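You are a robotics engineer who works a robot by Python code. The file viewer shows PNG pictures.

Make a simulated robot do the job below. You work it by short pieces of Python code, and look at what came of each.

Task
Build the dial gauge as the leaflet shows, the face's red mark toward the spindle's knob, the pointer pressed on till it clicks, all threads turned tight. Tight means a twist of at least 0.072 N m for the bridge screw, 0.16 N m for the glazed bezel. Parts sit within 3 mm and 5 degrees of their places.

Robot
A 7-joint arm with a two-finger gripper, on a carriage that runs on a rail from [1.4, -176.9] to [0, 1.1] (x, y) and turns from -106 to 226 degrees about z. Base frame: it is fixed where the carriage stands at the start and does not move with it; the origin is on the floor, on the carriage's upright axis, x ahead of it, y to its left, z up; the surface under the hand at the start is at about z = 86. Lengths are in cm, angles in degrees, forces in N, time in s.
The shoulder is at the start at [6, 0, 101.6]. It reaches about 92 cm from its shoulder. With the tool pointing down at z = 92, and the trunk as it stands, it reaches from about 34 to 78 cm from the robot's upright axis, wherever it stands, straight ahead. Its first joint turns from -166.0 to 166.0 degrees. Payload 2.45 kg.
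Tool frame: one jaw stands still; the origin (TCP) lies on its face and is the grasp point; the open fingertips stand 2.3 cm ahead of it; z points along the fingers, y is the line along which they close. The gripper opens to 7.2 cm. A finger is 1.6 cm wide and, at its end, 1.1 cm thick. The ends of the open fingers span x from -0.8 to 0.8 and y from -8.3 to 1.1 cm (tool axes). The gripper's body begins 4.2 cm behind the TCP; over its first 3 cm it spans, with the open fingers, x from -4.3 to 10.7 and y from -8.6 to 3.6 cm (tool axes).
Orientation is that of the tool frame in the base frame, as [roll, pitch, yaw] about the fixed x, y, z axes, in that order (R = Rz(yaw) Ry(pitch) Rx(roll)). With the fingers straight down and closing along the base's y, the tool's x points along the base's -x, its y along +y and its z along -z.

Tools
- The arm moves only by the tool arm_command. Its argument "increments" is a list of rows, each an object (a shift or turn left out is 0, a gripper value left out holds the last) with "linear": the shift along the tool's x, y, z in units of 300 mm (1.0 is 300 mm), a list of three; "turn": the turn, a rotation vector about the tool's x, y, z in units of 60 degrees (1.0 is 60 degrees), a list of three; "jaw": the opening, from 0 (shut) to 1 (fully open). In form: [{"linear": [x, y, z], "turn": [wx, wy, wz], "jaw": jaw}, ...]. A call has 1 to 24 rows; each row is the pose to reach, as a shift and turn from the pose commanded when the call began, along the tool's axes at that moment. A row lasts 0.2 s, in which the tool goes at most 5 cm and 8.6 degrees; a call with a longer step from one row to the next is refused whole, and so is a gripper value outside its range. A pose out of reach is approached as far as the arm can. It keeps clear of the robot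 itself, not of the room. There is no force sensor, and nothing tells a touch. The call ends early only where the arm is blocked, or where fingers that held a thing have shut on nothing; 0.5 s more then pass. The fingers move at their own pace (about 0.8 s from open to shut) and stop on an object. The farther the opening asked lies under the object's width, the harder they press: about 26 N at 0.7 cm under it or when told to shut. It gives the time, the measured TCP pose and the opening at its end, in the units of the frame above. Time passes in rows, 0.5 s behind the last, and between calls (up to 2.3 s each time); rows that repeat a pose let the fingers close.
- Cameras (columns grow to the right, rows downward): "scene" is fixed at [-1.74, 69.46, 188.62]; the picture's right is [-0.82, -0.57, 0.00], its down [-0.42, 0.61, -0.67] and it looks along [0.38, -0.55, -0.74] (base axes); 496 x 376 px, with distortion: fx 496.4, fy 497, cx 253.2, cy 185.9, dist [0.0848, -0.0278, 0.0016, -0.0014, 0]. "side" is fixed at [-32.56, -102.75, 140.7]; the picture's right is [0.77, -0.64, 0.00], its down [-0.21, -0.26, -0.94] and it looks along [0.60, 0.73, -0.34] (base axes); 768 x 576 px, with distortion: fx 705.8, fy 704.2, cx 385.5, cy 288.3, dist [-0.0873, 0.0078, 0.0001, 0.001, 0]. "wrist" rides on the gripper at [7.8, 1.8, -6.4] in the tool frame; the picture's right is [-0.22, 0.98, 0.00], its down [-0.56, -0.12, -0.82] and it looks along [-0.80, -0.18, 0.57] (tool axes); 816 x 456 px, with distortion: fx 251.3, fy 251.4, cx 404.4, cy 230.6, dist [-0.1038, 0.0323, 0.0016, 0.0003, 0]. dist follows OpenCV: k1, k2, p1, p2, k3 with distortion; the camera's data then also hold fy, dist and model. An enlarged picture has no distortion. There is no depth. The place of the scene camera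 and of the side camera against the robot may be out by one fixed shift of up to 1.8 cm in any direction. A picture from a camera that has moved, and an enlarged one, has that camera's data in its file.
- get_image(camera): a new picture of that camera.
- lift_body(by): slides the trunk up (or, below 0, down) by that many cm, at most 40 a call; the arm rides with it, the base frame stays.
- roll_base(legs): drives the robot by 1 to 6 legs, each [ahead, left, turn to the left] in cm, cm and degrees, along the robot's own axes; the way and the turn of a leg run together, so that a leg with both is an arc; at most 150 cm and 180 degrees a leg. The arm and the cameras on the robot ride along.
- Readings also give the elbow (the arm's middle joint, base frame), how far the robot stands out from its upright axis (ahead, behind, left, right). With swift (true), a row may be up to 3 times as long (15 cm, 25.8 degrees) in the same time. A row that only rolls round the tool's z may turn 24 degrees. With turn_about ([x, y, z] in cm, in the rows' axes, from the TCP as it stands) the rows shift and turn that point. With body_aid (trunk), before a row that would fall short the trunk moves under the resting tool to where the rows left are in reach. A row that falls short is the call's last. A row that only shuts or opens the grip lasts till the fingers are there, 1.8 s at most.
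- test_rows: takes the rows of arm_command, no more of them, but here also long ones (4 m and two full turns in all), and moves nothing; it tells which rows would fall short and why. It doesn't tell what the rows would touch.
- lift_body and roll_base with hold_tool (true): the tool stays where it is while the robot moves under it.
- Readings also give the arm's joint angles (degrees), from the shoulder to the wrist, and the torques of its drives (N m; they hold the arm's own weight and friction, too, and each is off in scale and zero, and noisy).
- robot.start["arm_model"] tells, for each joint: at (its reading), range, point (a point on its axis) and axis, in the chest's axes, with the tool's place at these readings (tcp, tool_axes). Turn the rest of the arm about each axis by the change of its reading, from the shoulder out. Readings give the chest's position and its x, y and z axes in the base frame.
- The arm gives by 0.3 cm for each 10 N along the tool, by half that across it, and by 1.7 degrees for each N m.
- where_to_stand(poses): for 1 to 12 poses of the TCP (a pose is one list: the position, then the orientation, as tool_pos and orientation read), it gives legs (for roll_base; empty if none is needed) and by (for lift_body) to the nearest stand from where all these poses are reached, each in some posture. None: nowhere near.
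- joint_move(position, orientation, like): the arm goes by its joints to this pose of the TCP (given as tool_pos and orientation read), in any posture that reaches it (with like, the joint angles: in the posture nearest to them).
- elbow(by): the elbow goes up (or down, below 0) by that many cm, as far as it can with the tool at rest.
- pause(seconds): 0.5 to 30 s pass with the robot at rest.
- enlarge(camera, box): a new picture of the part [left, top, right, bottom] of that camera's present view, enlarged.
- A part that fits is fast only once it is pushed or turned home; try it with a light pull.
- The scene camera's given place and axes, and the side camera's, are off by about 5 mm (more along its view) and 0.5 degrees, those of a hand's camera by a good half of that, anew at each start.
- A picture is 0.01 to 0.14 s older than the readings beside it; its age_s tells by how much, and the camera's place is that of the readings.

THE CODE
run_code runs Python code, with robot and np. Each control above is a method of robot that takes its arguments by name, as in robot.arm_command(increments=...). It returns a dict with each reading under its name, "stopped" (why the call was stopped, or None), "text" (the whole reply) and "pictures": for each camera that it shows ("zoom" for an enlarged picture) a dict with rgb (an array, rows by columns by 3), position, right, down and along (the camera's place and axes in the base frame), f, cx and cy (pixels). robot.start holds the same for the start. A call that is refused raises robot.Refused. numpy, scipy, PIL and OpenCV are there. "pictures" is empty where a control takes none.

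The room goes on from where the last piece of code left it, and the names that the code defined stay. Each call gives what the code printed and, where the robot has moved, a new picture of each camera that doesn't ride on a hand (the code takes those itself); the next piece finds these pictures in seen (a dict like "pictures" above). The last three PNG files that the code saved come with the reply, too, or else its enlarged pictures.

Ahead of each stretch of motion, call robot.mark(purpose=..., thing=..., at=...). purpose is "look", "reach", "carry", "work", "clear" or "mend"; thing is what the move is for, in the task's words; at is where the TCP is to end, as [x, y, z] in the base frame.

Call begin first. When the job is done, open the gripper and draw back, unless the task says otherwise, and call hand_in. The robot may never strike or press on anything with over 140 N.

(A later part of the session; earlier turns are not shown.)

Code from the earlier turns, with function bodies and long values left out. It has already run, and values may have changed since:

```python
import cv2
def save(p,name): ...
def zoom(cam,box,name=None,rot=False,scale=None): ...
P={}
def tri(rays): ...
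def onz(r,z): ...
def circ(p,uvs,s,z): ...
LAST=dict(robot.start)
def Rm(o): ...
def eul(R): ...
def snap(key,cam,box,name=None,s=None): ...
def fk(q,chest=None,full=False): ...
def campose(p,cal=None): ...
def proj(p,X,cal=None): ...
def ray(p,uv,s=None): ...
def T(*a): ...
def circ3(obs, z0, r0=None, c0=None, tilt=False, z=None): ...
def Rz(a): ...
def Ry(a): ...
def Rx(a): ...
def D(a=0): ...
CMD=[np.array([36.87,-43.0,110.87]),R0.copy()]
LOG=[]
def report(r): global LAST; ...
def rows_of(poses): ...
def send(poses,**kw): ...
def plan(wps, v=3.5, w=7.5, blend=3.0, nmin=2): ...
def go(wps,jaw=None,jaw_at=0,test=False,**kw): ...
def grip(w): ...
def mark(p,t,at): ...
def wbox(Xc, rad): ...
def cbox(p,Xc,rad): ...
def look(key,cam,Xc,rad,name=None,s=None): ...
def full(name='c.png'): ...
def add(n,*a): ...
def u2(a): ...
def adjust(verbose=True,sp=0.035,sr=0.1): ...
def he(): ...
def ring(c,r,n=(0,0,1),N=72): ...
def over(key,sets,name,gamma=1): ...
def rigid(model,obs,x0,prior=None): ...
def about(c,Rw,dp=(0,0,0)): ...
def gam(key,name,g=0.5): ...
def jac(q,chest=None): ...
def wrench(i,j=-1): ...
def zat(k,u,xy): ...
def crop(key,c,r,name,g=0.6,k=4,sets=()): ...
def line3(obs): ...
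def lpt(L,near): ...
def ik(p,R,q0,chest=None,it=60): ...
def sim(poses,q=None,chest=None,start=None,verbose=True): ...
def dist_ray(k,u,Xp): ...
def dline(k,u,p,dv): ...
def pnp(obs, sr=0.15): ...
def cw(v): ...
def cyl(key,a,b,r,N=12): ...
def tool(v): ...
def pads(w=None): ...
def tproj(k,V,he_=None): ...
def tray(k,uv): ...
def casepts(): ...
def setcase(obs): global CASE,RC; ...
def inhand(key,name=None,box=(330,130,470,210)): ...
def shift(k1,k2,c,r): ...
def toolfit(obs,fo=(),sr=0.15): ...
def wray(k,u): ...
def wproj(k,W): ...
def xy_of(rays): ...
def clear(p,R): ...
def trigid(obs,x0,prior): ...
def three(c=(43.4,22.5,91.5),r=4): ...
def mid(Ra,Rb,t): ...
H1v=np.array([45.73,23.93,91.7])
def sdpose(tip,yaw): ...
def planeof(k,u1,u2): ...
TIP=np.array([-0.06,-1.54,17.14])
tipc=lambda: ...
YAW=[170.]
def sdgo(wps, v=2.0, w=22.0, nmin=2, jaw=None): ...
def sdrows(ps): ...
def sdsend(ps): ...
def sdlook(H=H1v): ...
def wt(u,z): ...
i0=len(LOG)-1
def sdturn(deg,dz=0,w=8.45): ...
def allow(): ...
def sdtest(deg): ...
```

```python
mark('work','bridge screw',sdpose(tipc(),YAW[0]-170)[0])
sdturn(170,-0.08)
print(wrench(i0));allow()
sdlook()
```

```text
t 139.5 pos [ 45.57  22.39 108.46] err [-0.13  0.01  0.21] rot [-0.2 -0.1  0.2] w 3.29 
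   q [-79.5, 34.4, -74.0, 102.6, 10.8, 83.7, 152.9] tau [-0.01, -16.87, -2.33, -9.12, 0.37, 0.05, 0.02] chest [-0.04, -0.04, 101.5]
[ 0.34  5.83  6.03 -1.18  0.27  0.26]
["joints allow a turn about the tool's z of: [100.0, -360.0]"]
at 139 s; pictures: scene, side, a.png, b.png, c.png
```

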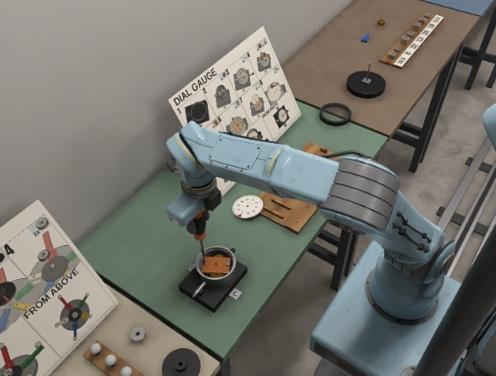

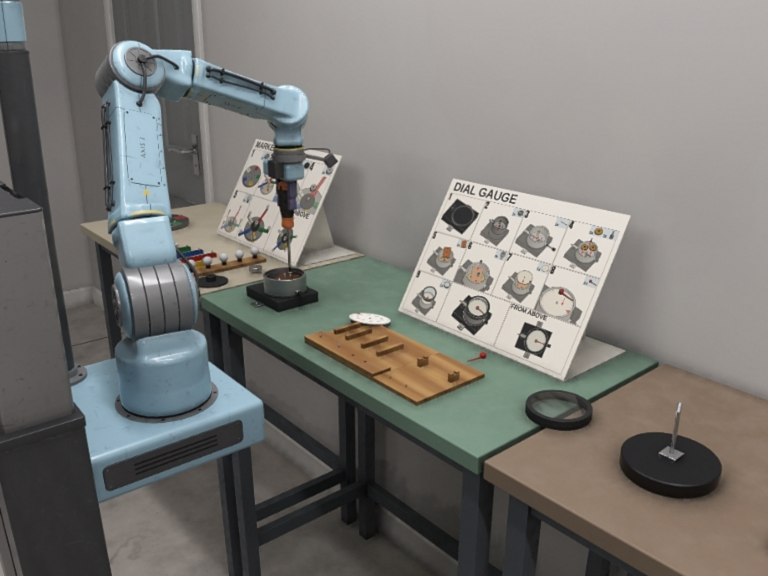

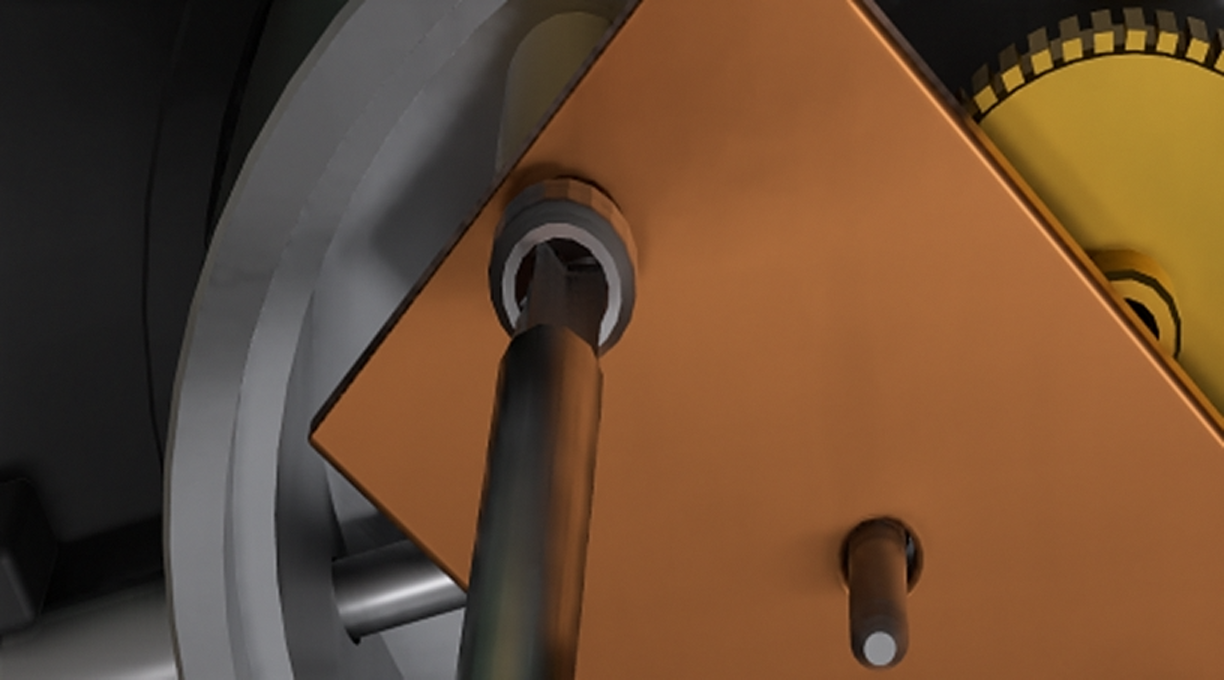

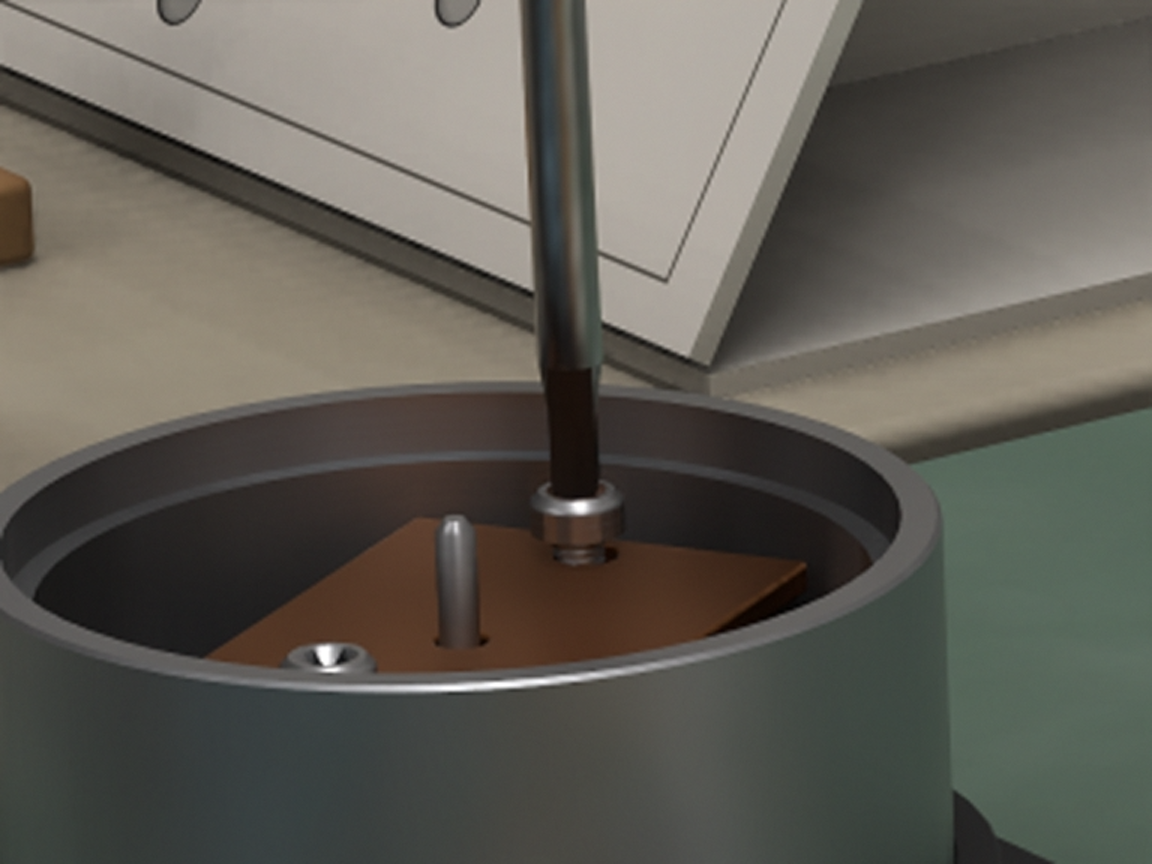

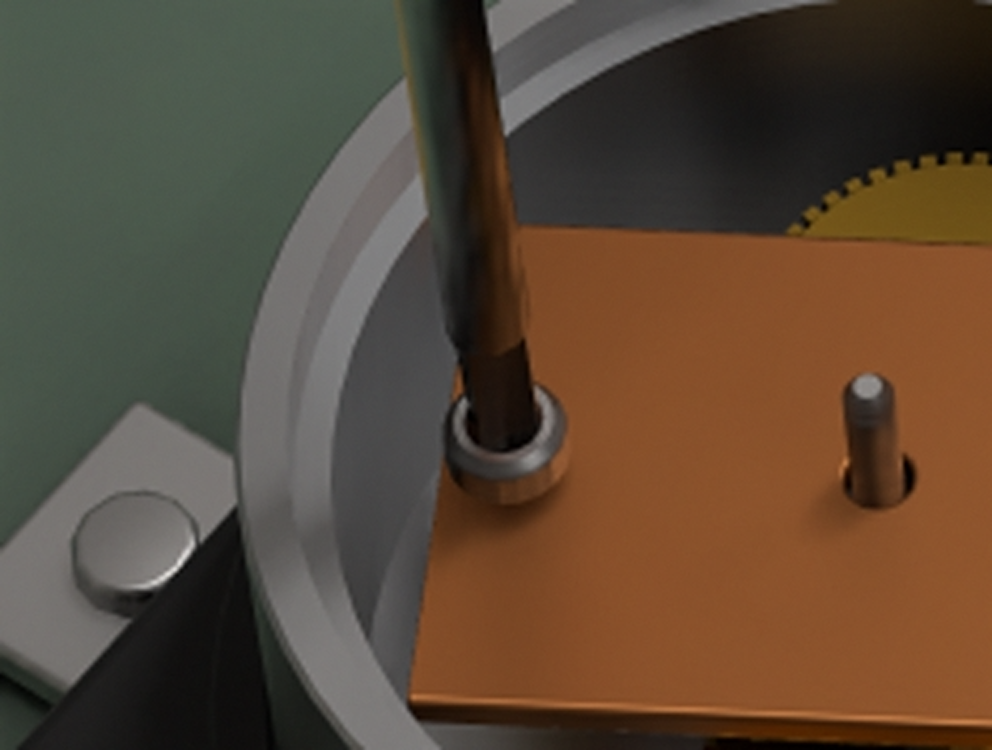

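```python
def rewind(up=1.35,down=0.6,deg=360,w=23.):
    n=1
    while True:
        k=np.arange(n);sp=np.minimum(1,np.minimum((k+1)/2.,(n-k)/3.))
        if sp.sum()*w>=deg:break
        n+=1
    a=np.cumsum(sp)/sp.sum()*deg
    rows=[{'linear':[0.,0.,-up*0.5/30]},{'linear':[0.,0.,-up/30]}]+[{'linear':[0.,0.,-up/30],'turn':[0.,0.,float(-x/60)]} for x in a]+[{'linear':[0.,0.,(down-up)/30],'turn':[0.,0.,-deg/60.]}]
    r=robot.arm_command(increments=rows)
    YAW[0]+=deg;CMD[0]=CMD[0]+np.array([0,0,up-down]);CMD[1]=D(YAW[0]);report(r)
    if r['stopped']: print(r['text']); raise RuntimeError('stopped')
Zs=tipc().copy()
mark('work','bridge screw',CMD[0]+[0,0,0.75])
rewind()
allow();sdlook()
```

```text
t 144.2 pos [ 45.63  22.5  109.01] err [-0.07  0.12  0.01] rot [-0.01 -0.2  -0.3 ] w 3.29 
   q [-23.4, 16.6, 7.7, 102.3, -22.6, 71.9, -166.2] tau [-0.48, -19.7, 1.47, -11.08, 0.35, -0.22, -0.04] chest [0.05, 0.04, 101.61]
["joints allow a turn about the tool's z of: [360.0, -10.0]"]
at 144 s; pictures: scene, side, a.png, b.png, c.png
```

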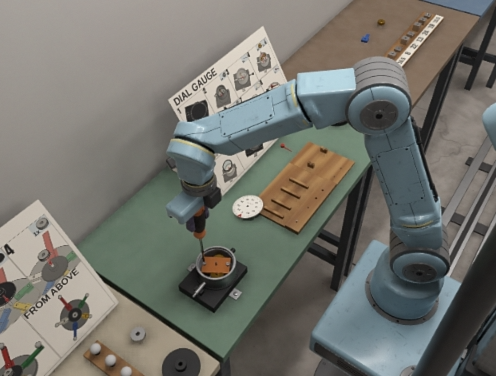

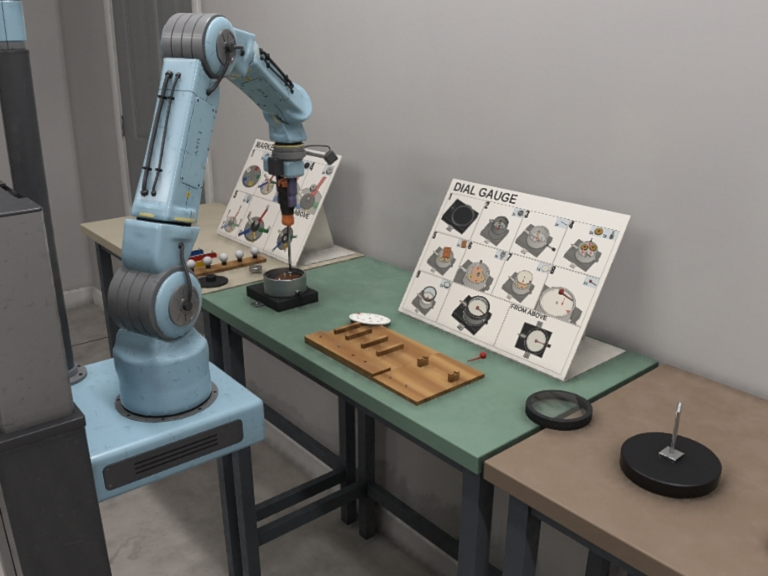

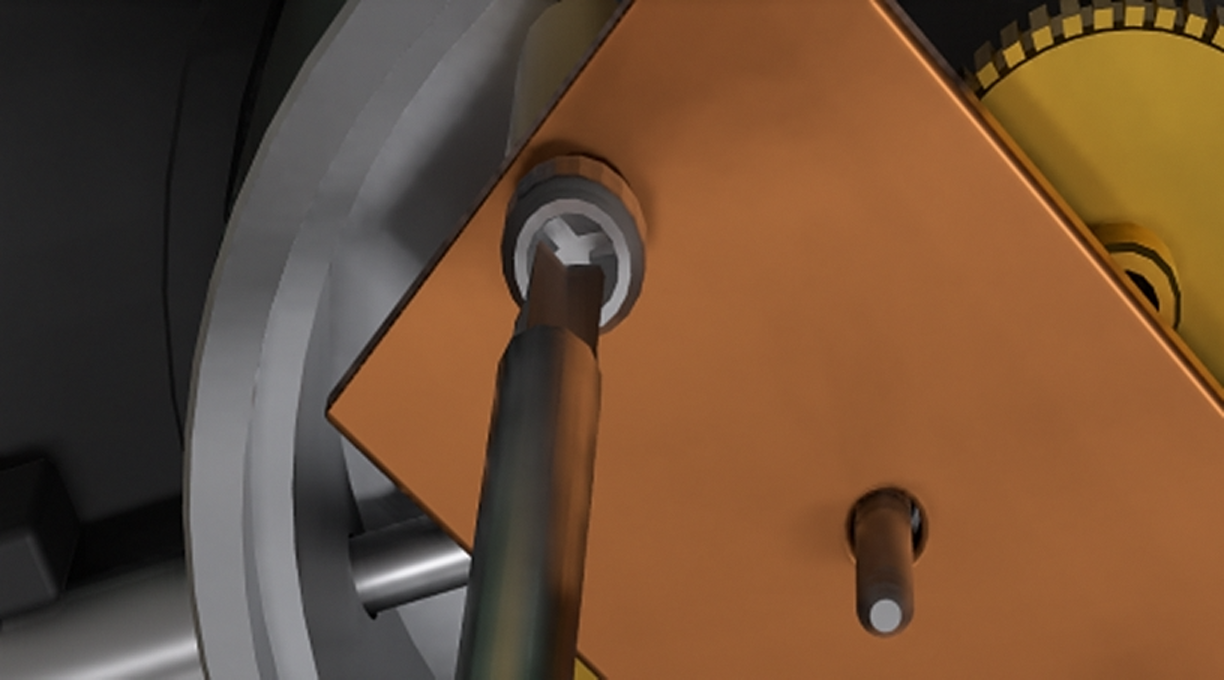

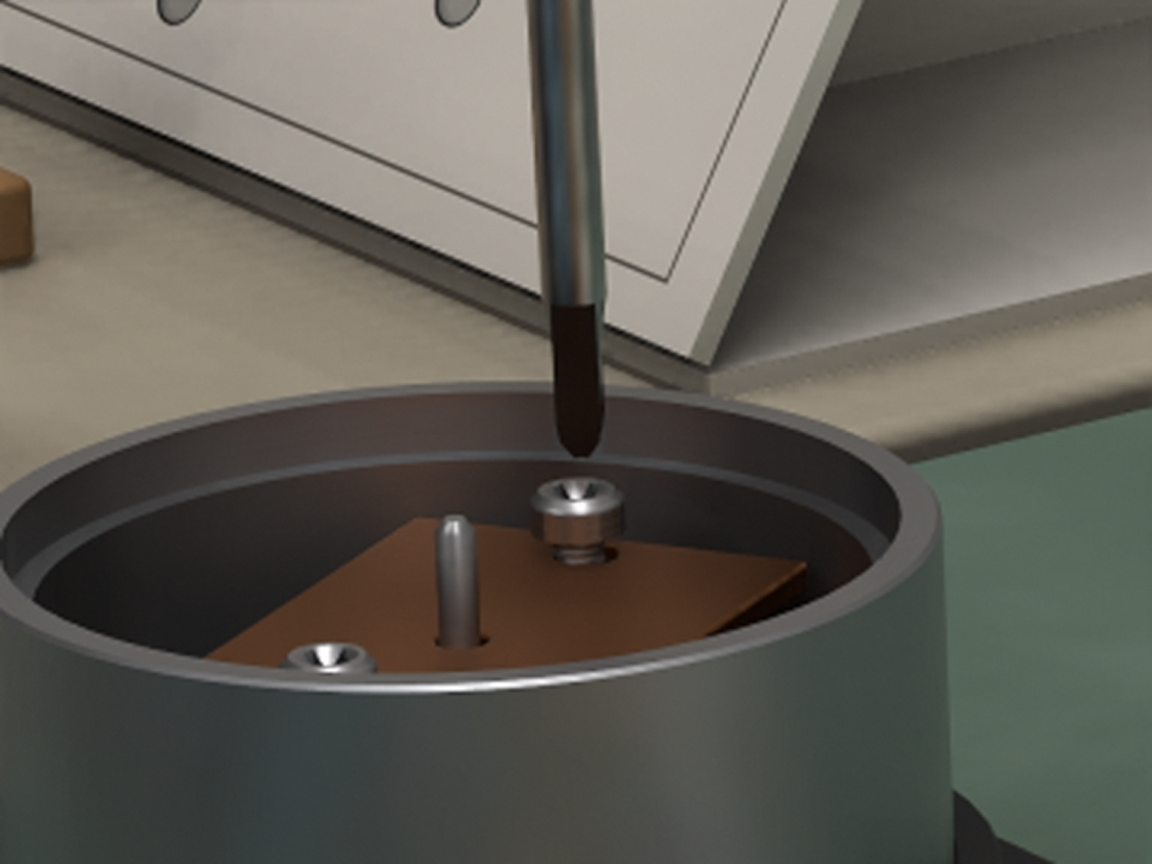

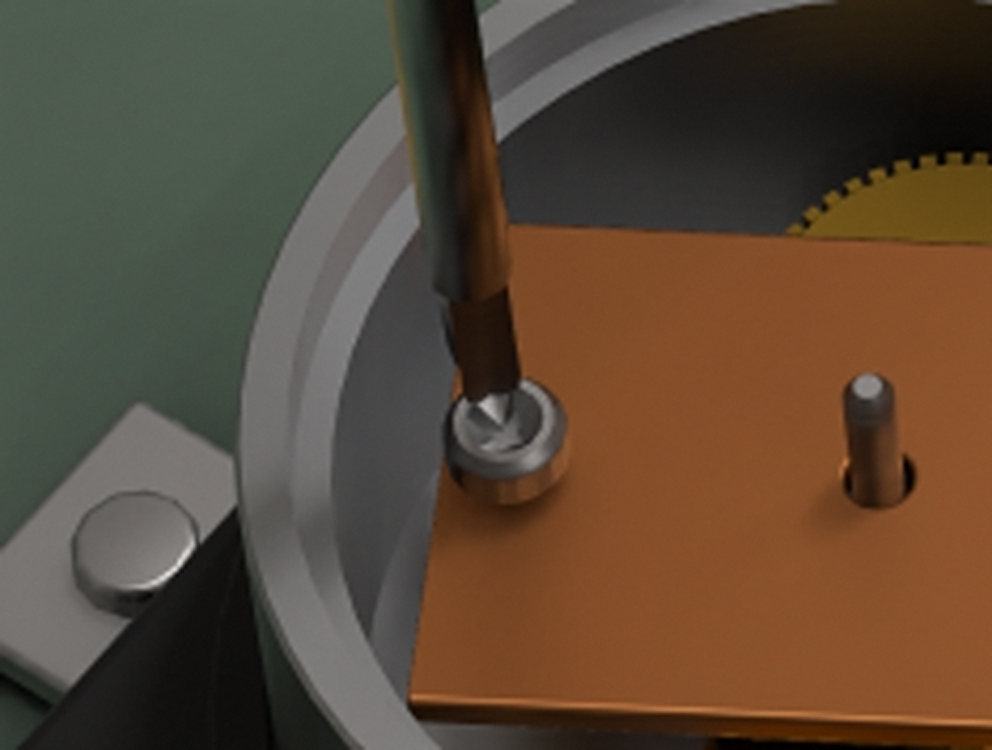

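```python
def stroke(seat,deg=360,dz=-0.08,off=(0,0),w=8.45):
    t=tipc();y=YAW[0];o=np.array([off[0],off[1],0.]);seat=np.array(seat,float)
    ps=[(np.r_[seat[:2],t[2]+(seat[2]-t[2])*f]+o,y) for f in (0.25,0.65,1.0)]
    n=int(np.ceil(abs(deg)/w+1));sp=np.ones(n);sp[0]=sp[-1]=.5;f=np.cumsum(sp)/sp.sum()
    ps+=[(seat+o*max(0,1-x*deg/40)+[0,0,dz*x],y-deg*x) for x in f]
    sdsend(ps)
i0=len(LOG)-1
mark('work','bridge screw',sdpose(Zs+[0,0,-0.1],YAW[0]-360)[0])
stroke(Zs+[0,0,-0.02],off=(-0.05,-0.03))
print(wrench(i0));sdlook()
```

```text
t 149.5 pos [ 45.5   25.53 108.33] err [0.07 0.09 0.14] rot [-0.21  0.08 -0.37] w 3.29 
   q [-51.3, 20.2, -24.0, 99.8, -11.5, 73.1, -2.4] tau [0.17, -19.39, 0.46, -9.42, 0.29, 0.01, -0.06] chest [0.05, 0.06, 101.58]
t 154.5 pos [ 45.78  22.49 108.4 ] err [0.08 0.11 0.25] rot [-0.18  0.51 -0.5 ] w 3.29 
   q [-80.3, 37.7, -78.0, 102.4, 13.1, 87.1, 148.6] tau [-0.25, -17.1, -2.86, -8.01, 0.51, -0.1, 0.0] chest [-0.05, -0.17, 101.52]
[ 9.13  9.51  2.49 -1.76  1.75  0.11]
at 154 s; pictures: scene, side, a.png, b.png, c.png
```

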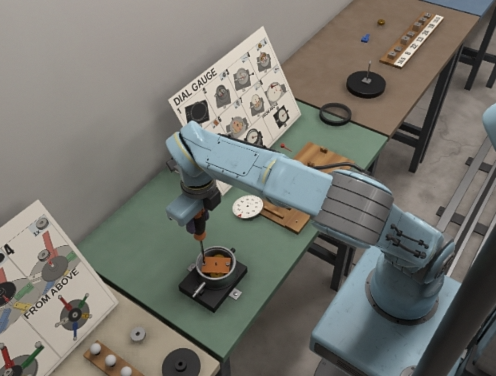

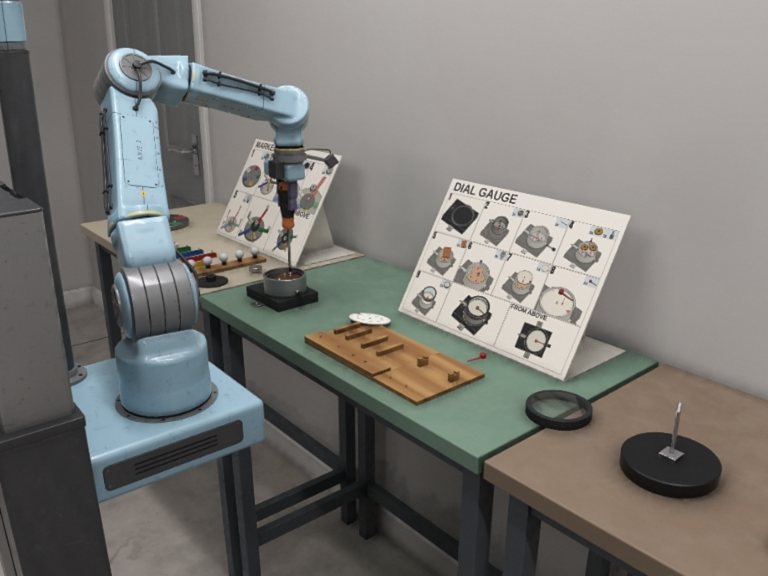

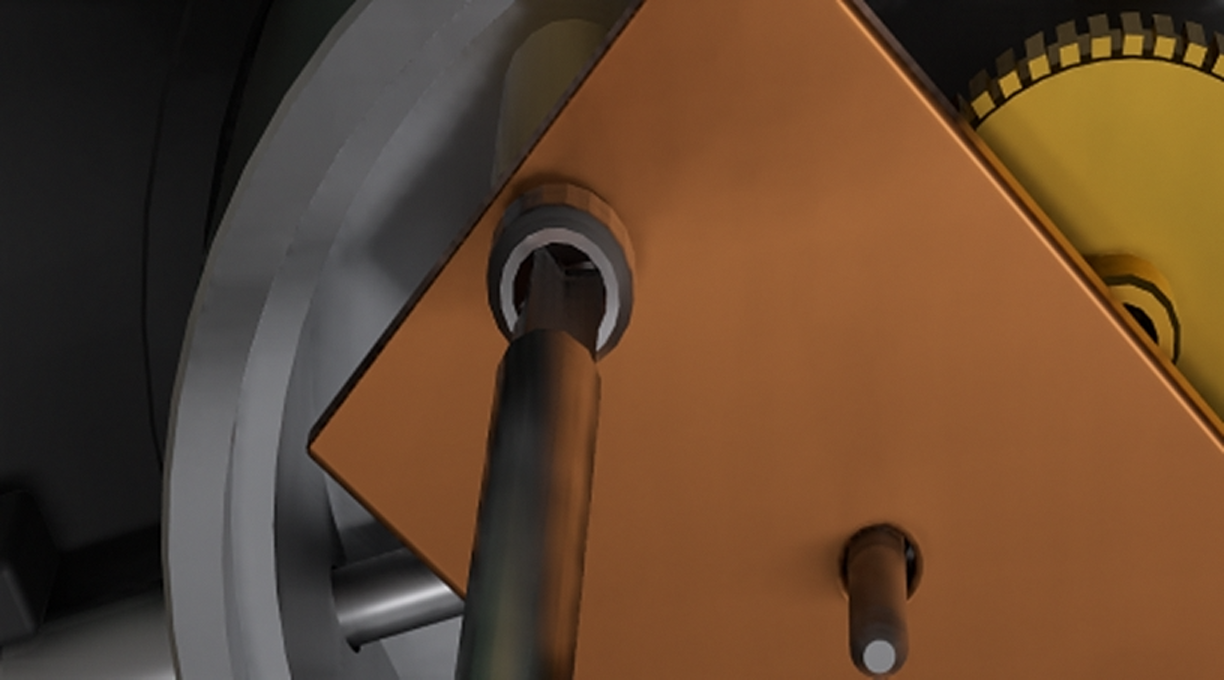

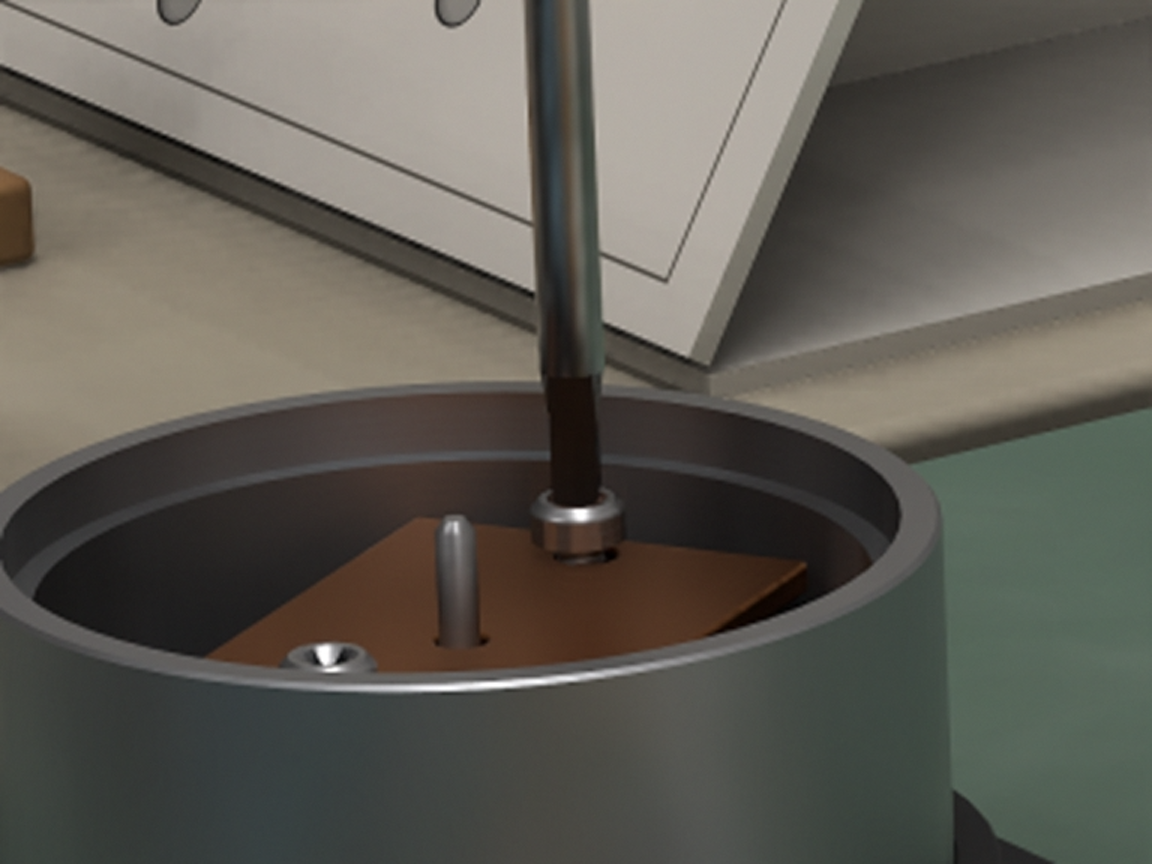

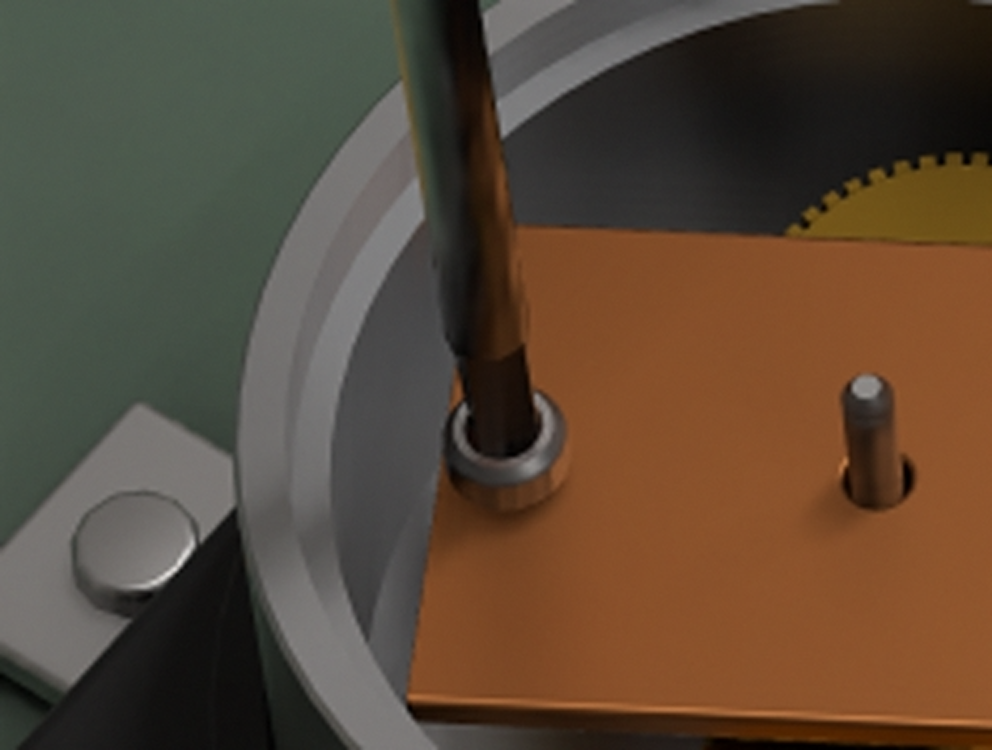

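```python
def big(k):
    p=P[k];return cv2.resize(np.ascontiguousarray(p['rgb']),None,fx=p['s'],fy=p['s'],interpolation=cv2.INTER_CUBIC)
def sdl(name='a.png',H=H1v):
    snap('w','wrist',(350,45,430,90));look('sd','side',H+[0,0,0.5],2.5);look('sc','scene',H+[0,0,0.3],2.5)
    im=np.hstack([big('w')[80:480,360:760],big('sd')[250:650,380:780],big('sc')[200:600,300:700]])
    save(np.ascontiguousarray(im),name)
Zs=tipc().copy()
mark('work','bridge screw',CMD[0]+[0,0,0.75])
rewind();sdl()
```

```text
t 159.0 pos [ 45.71  22.32 108.86] err [ 0.01 -0.06 -0.04] rot [ 0.11  0.3  -0.4 ] w 3.29 
   q [-26.3, 16.8, 3.8, 102.1, -21.0, 72.0, -167.8] tau [0.24, -20.35, 1.22, -11.0, 0.32, -0.15, 0.02] chest [-0.04, -0.13, 101.65]
at 159 s; pictures: scene, side, a.png
```

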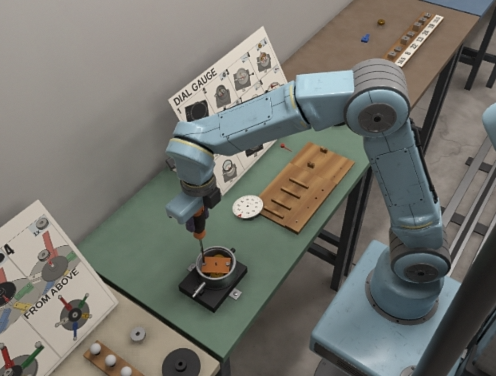

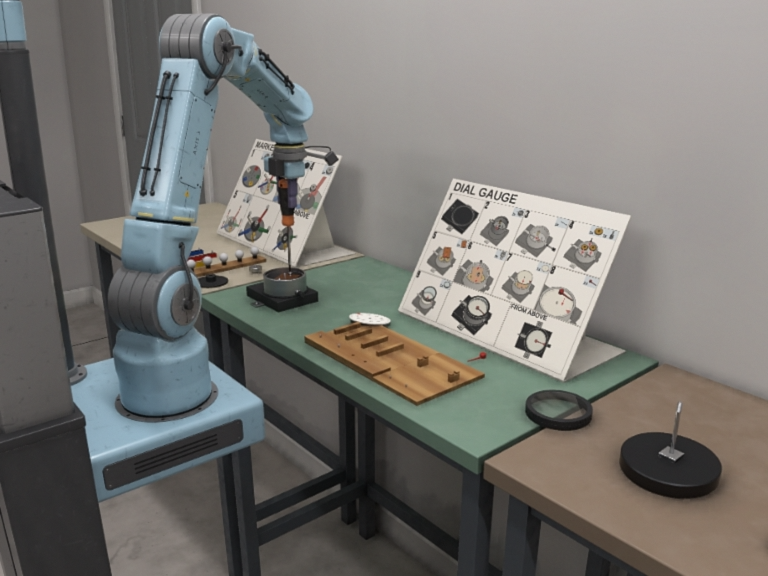

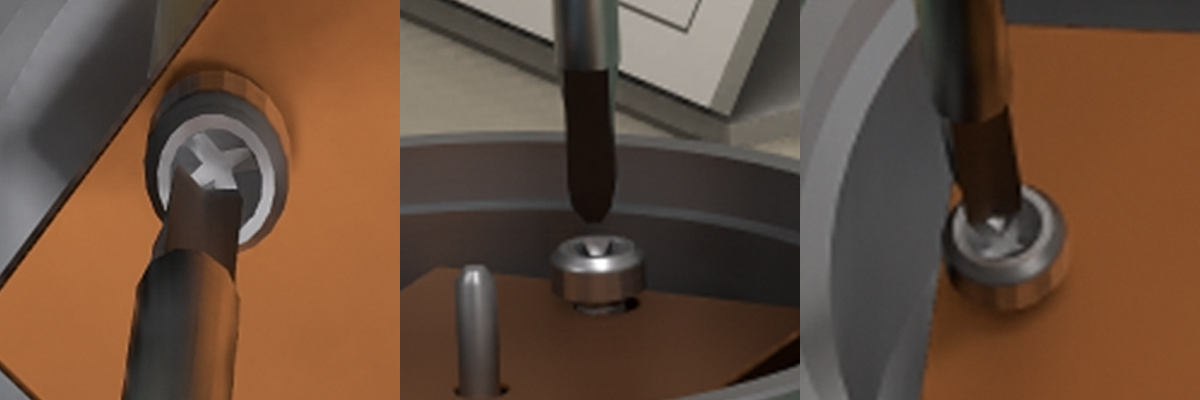

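```python
mark('work','bridge screw',sdpose(Zs+[0,0,-0.1],YAW[0]-360)[0])
stroke(Zs+[0,0,-0.02],off=(-0.03,-0.06))
sdl('a.png')
```

```text
t 164.2 pos [ 45.44  25.35 108.22] err [ 0.01 -0.09  0.13] rot [ 0.33 -0.26 -0.17] w 3.29 
   q [-53.8, 20.3, -27.5, 100.4, -9.4, 72.4, -4.2] tau [0.6, -17.4, -0.37, -8.31, -0.11, -0.02, -0.04] chest [-0.04, -0.15, 101.61]
t 169.3 pos [ 45.84  22.17 108.32] err [ 0.14 -0.21  0.27] rot [-0.09  0.4  -0.2 ] w 3.29 
   q [-81.0, 41.2, -82.2, 102.6, 15.6, 90.5, 143.3] tau [-0.36, -18.03, -4.11, -7.18, 0.61, -0.23, 0.07] chest [-0.05, -0.14, 101.65]
at 169 s; pictures: scene, side, a.png
```

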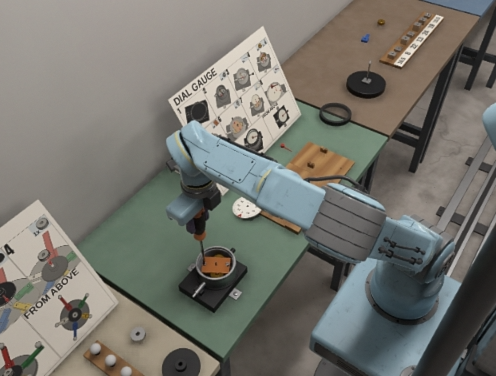

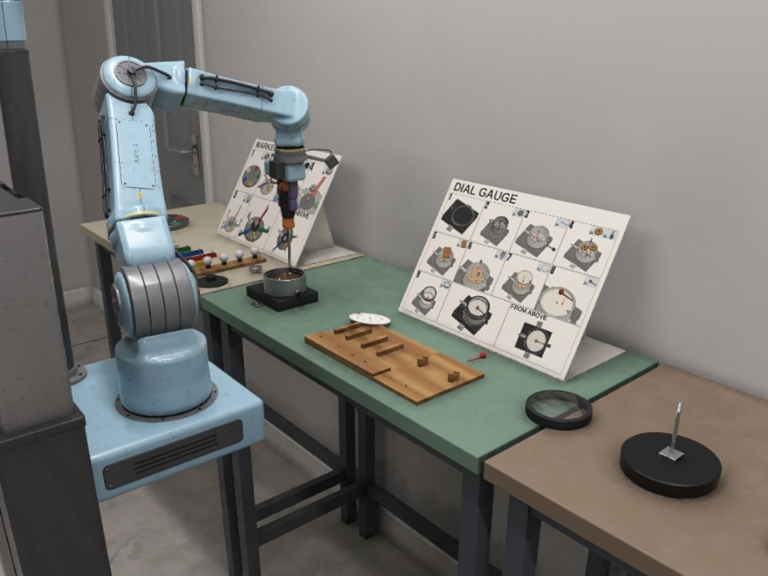

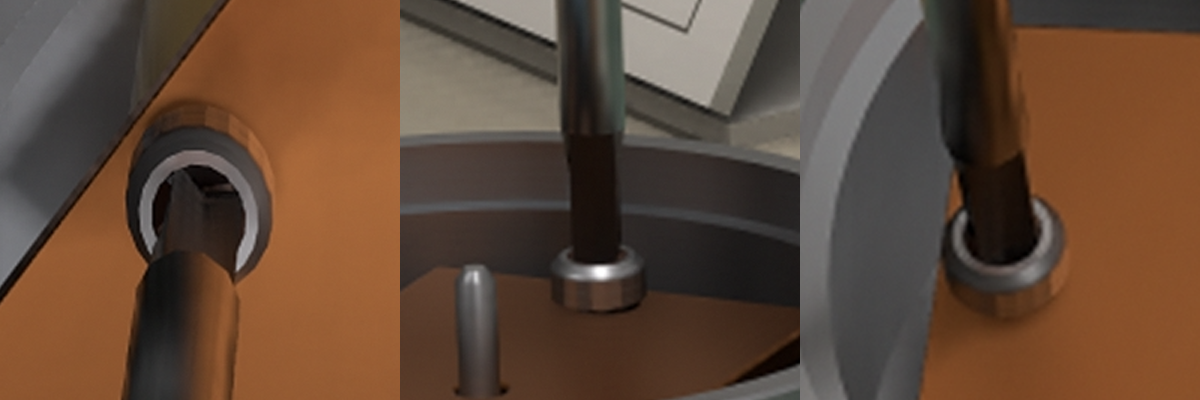

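```python
Zs=tipc().copy()
mark('work','bridge screw',CMD[0]+[0,0,0.75])
rewind();sdl()
```

```text
t 173.8 pos [ 45.83  22.29 108.78] err [ 0.13 -0.09 -0.02] rot [ 0.11  0.2  -0.2 ] w 3.29 
   q [-27.7, 16.8, 1.8, 102.1, -20.3, 71.9, -168.7] tau [-0.16, -20.88, 0.66, -11.27, 0.39, -0.1, -0.01] chest [-0.07, 0.1, 101.57]
at 174 s; pictures: scene, side, a.png
```

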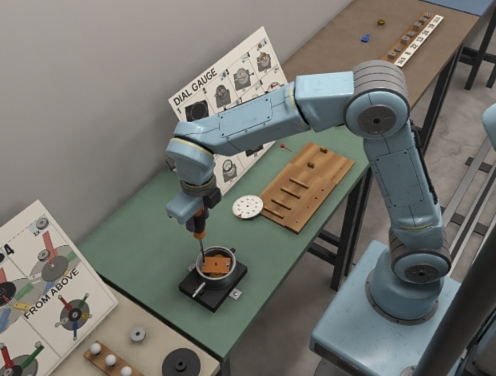

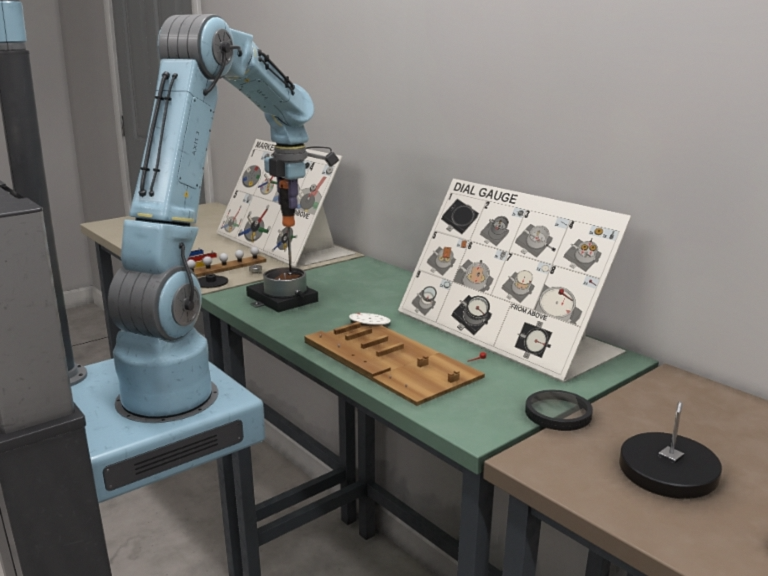

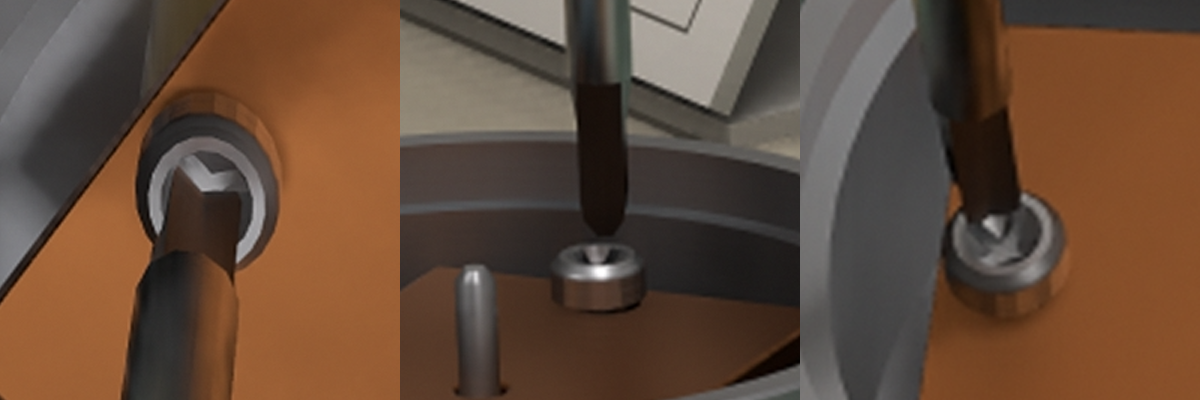

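```python
mark('work','bridge screw',sdpose(Zs+[0,0,-0.15],YAW[0]-165)[0])
stroke(Zs+[0,0,-0.08],deg=165,dz=-0.06,off=(-0.08,0.0))
sdl('a.png')
for i in range(4):
    r=robot.get_image(camera='scene');print(r.get('joint torques'),r.get('clock'))
```

```text
t 179.0 pos [ 45.42  25.36 108.28] err [ 0.16 -0.05  0.37] rot [ 0.25  0.26 -0.  ] w 3.29 
   q [-54.1, 20.5, -28.2, 100.3, -9.1, 73.0, -11.7] tau [0.49, -16.05, -0.87, -7.84, -0.47, -0.11, -0.04] chest [-0.08, 0.1, 101.57]
None None
None None
None None
None None
at 179 s; pictures: scene, side, a.png
```

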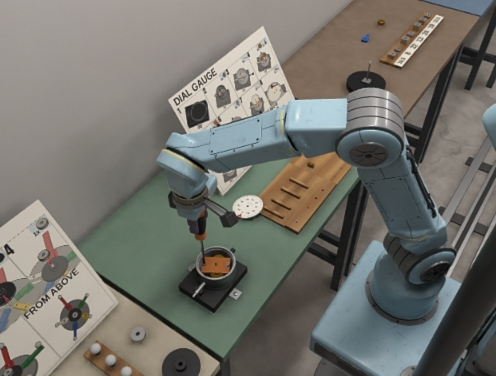

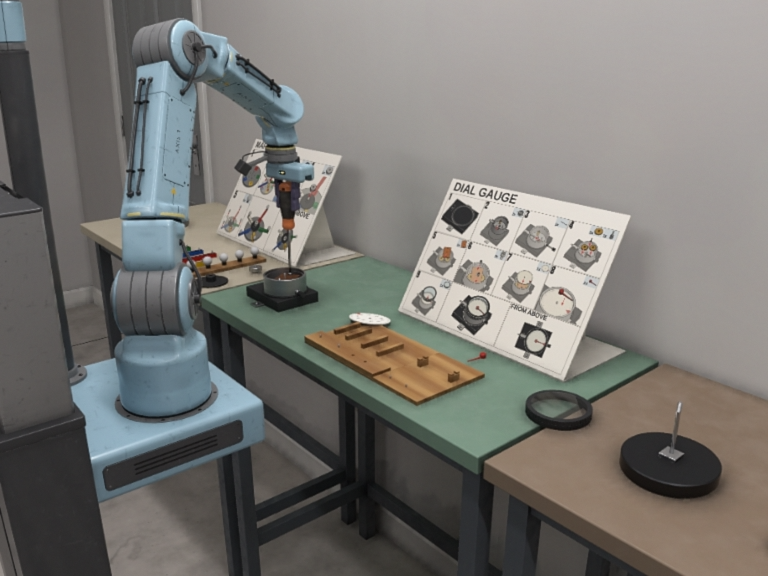

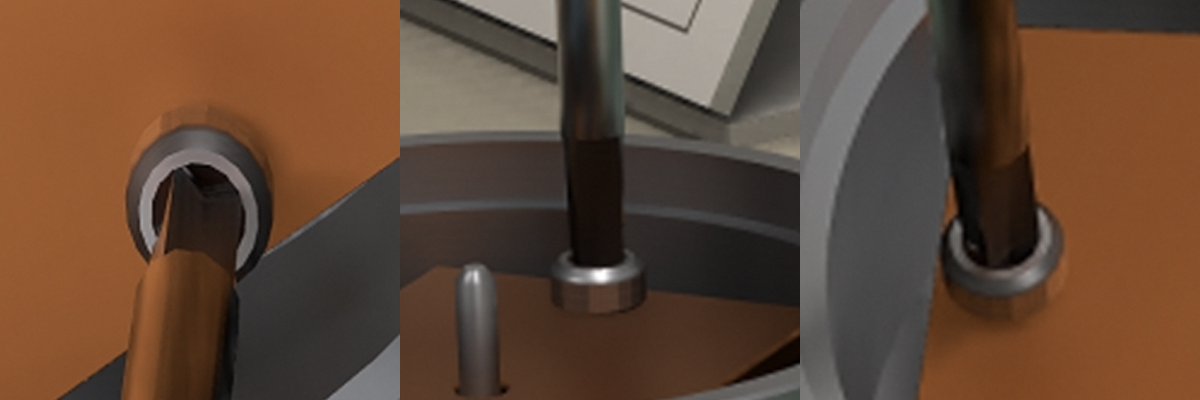

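```python
def handle(name=None):
    snap('hd','wrist',(300,200,420,310),name)
handle();P['hd0']=P['hd']
look('cs0','scene',(43.45,22.5,91.7),6)
mark('work','bridge screw',sdpose(tipc(),YAW[0]-40)[0])
sdturn(40,-0.02)
sdl('a.png')
```

```text
t 180.6 pos [ 46.37  25.15 108.21] err [ 0.06 -0.18  0.32] rot [ 0.27  0.09 -0.  ] w 3.29 
   q [-60.6, 23.5, -38.8, 98.9, -4.2, 74.6, 22.2] tau [-0.25, -17.16, -1.25, -6.86, -0.19, -0.16, -0.05] chest [0.01, -0.01, 101.58]
at 181 s; pictures: scene, side, a.png
```

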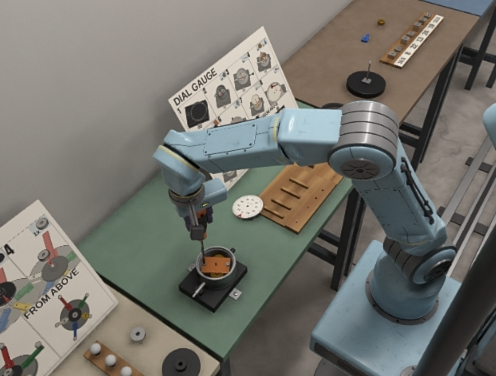

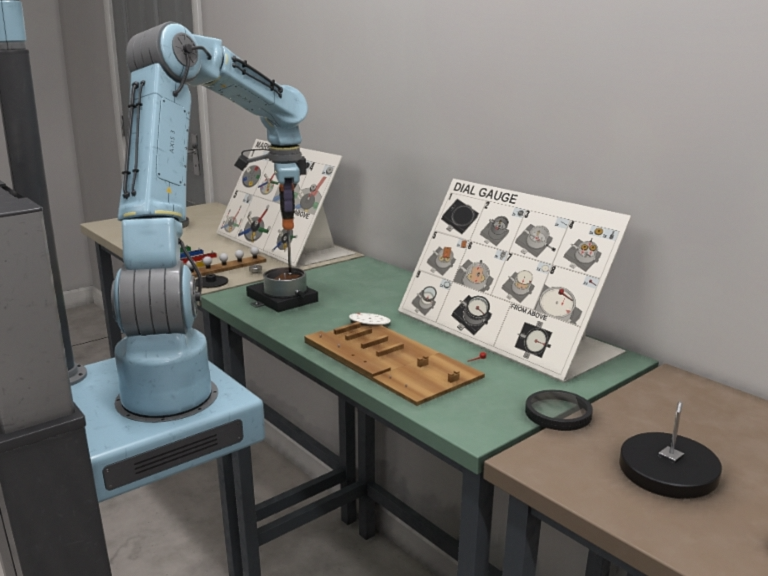

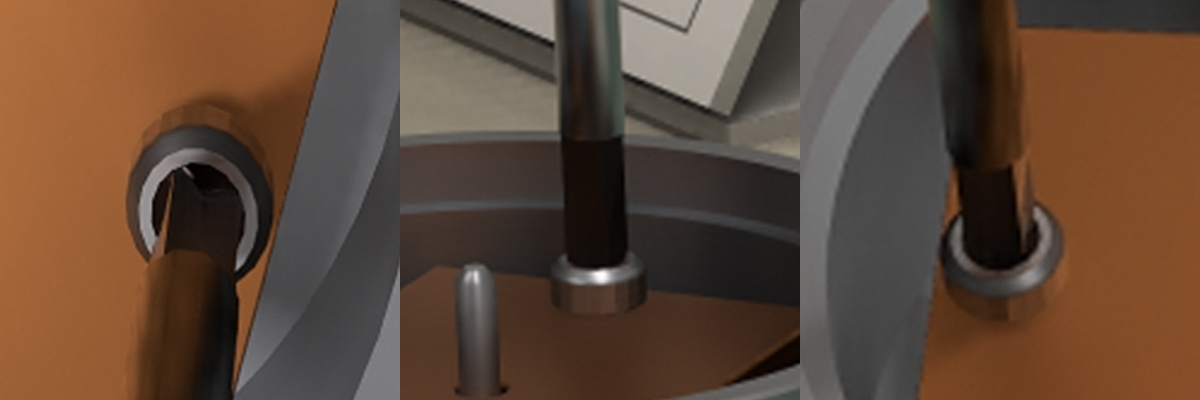

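```python
def g2(im,g=0.55): return (255*(im/255.)**g).astype(np.uint8)
def tipzoom(key,name=None):
    snap(key,'wrist',(378,55,396,73));im=big(key);print(im.shape,P[key]['f'])
    if name: save(g2(im),name)
tipzoom('tz','a.png')
handle();save(np.hstack([big('hd0')[:, :],big('hd')[:, :]])[::2,::2].copy(),'b.png')
print(P['w']['f'])
```

```text
(680, 1224, 3) 2919.6
2200.6
at 181 s; pictures: a.png, b.png
```

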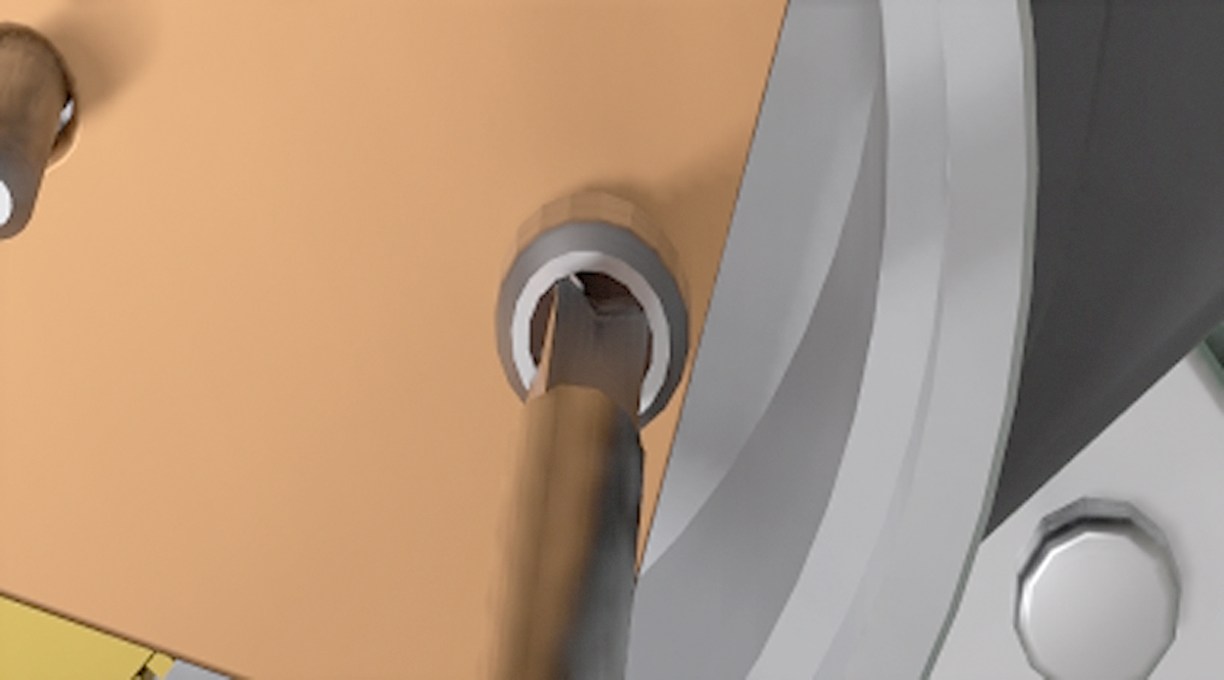

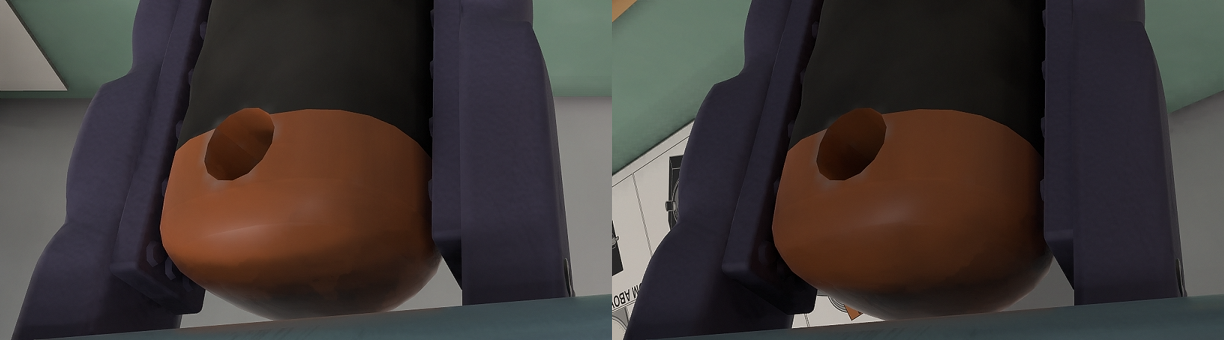

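```python
def sdl2(name='a.png',H=H1v):
    snap('w','wrist',(378,55,396,73));look('sd','side',H+[0,0,0.5],2.5);look('sc','scene',H+[0,0,0.3],2.5);handle()
    im=np.hstack([g2(big('w')[130:530,420:770]),big('sd')[250:650,430:730],big('sc')[200:600,350:650],big('hd')[100:500,330:630]])
    save(np.ascontiguousarray(im),name)
mark('work','bridge screw',sdpose(tipc(),YAW[0]-45)[0])
sdturn(45,-0.03)
sdl2('a.png')
```

```text
t 182.4 pos [ 47.24  24.46 108.28] err [ 0.12 -0.01  0.42] rot [ 0.22 -0.03 -0.1 ] w 3.29 
   q [-67.2, 27.5, -51.7, 98.3, 1.7, 77.7, 58.5] tau [0.59, -17.1, -0.66, -6.64, 0.11, 0.07, -0.03] chest [0.01, -0.05, 101.56]
at 182 s; pictures: scene, side, a.png
```

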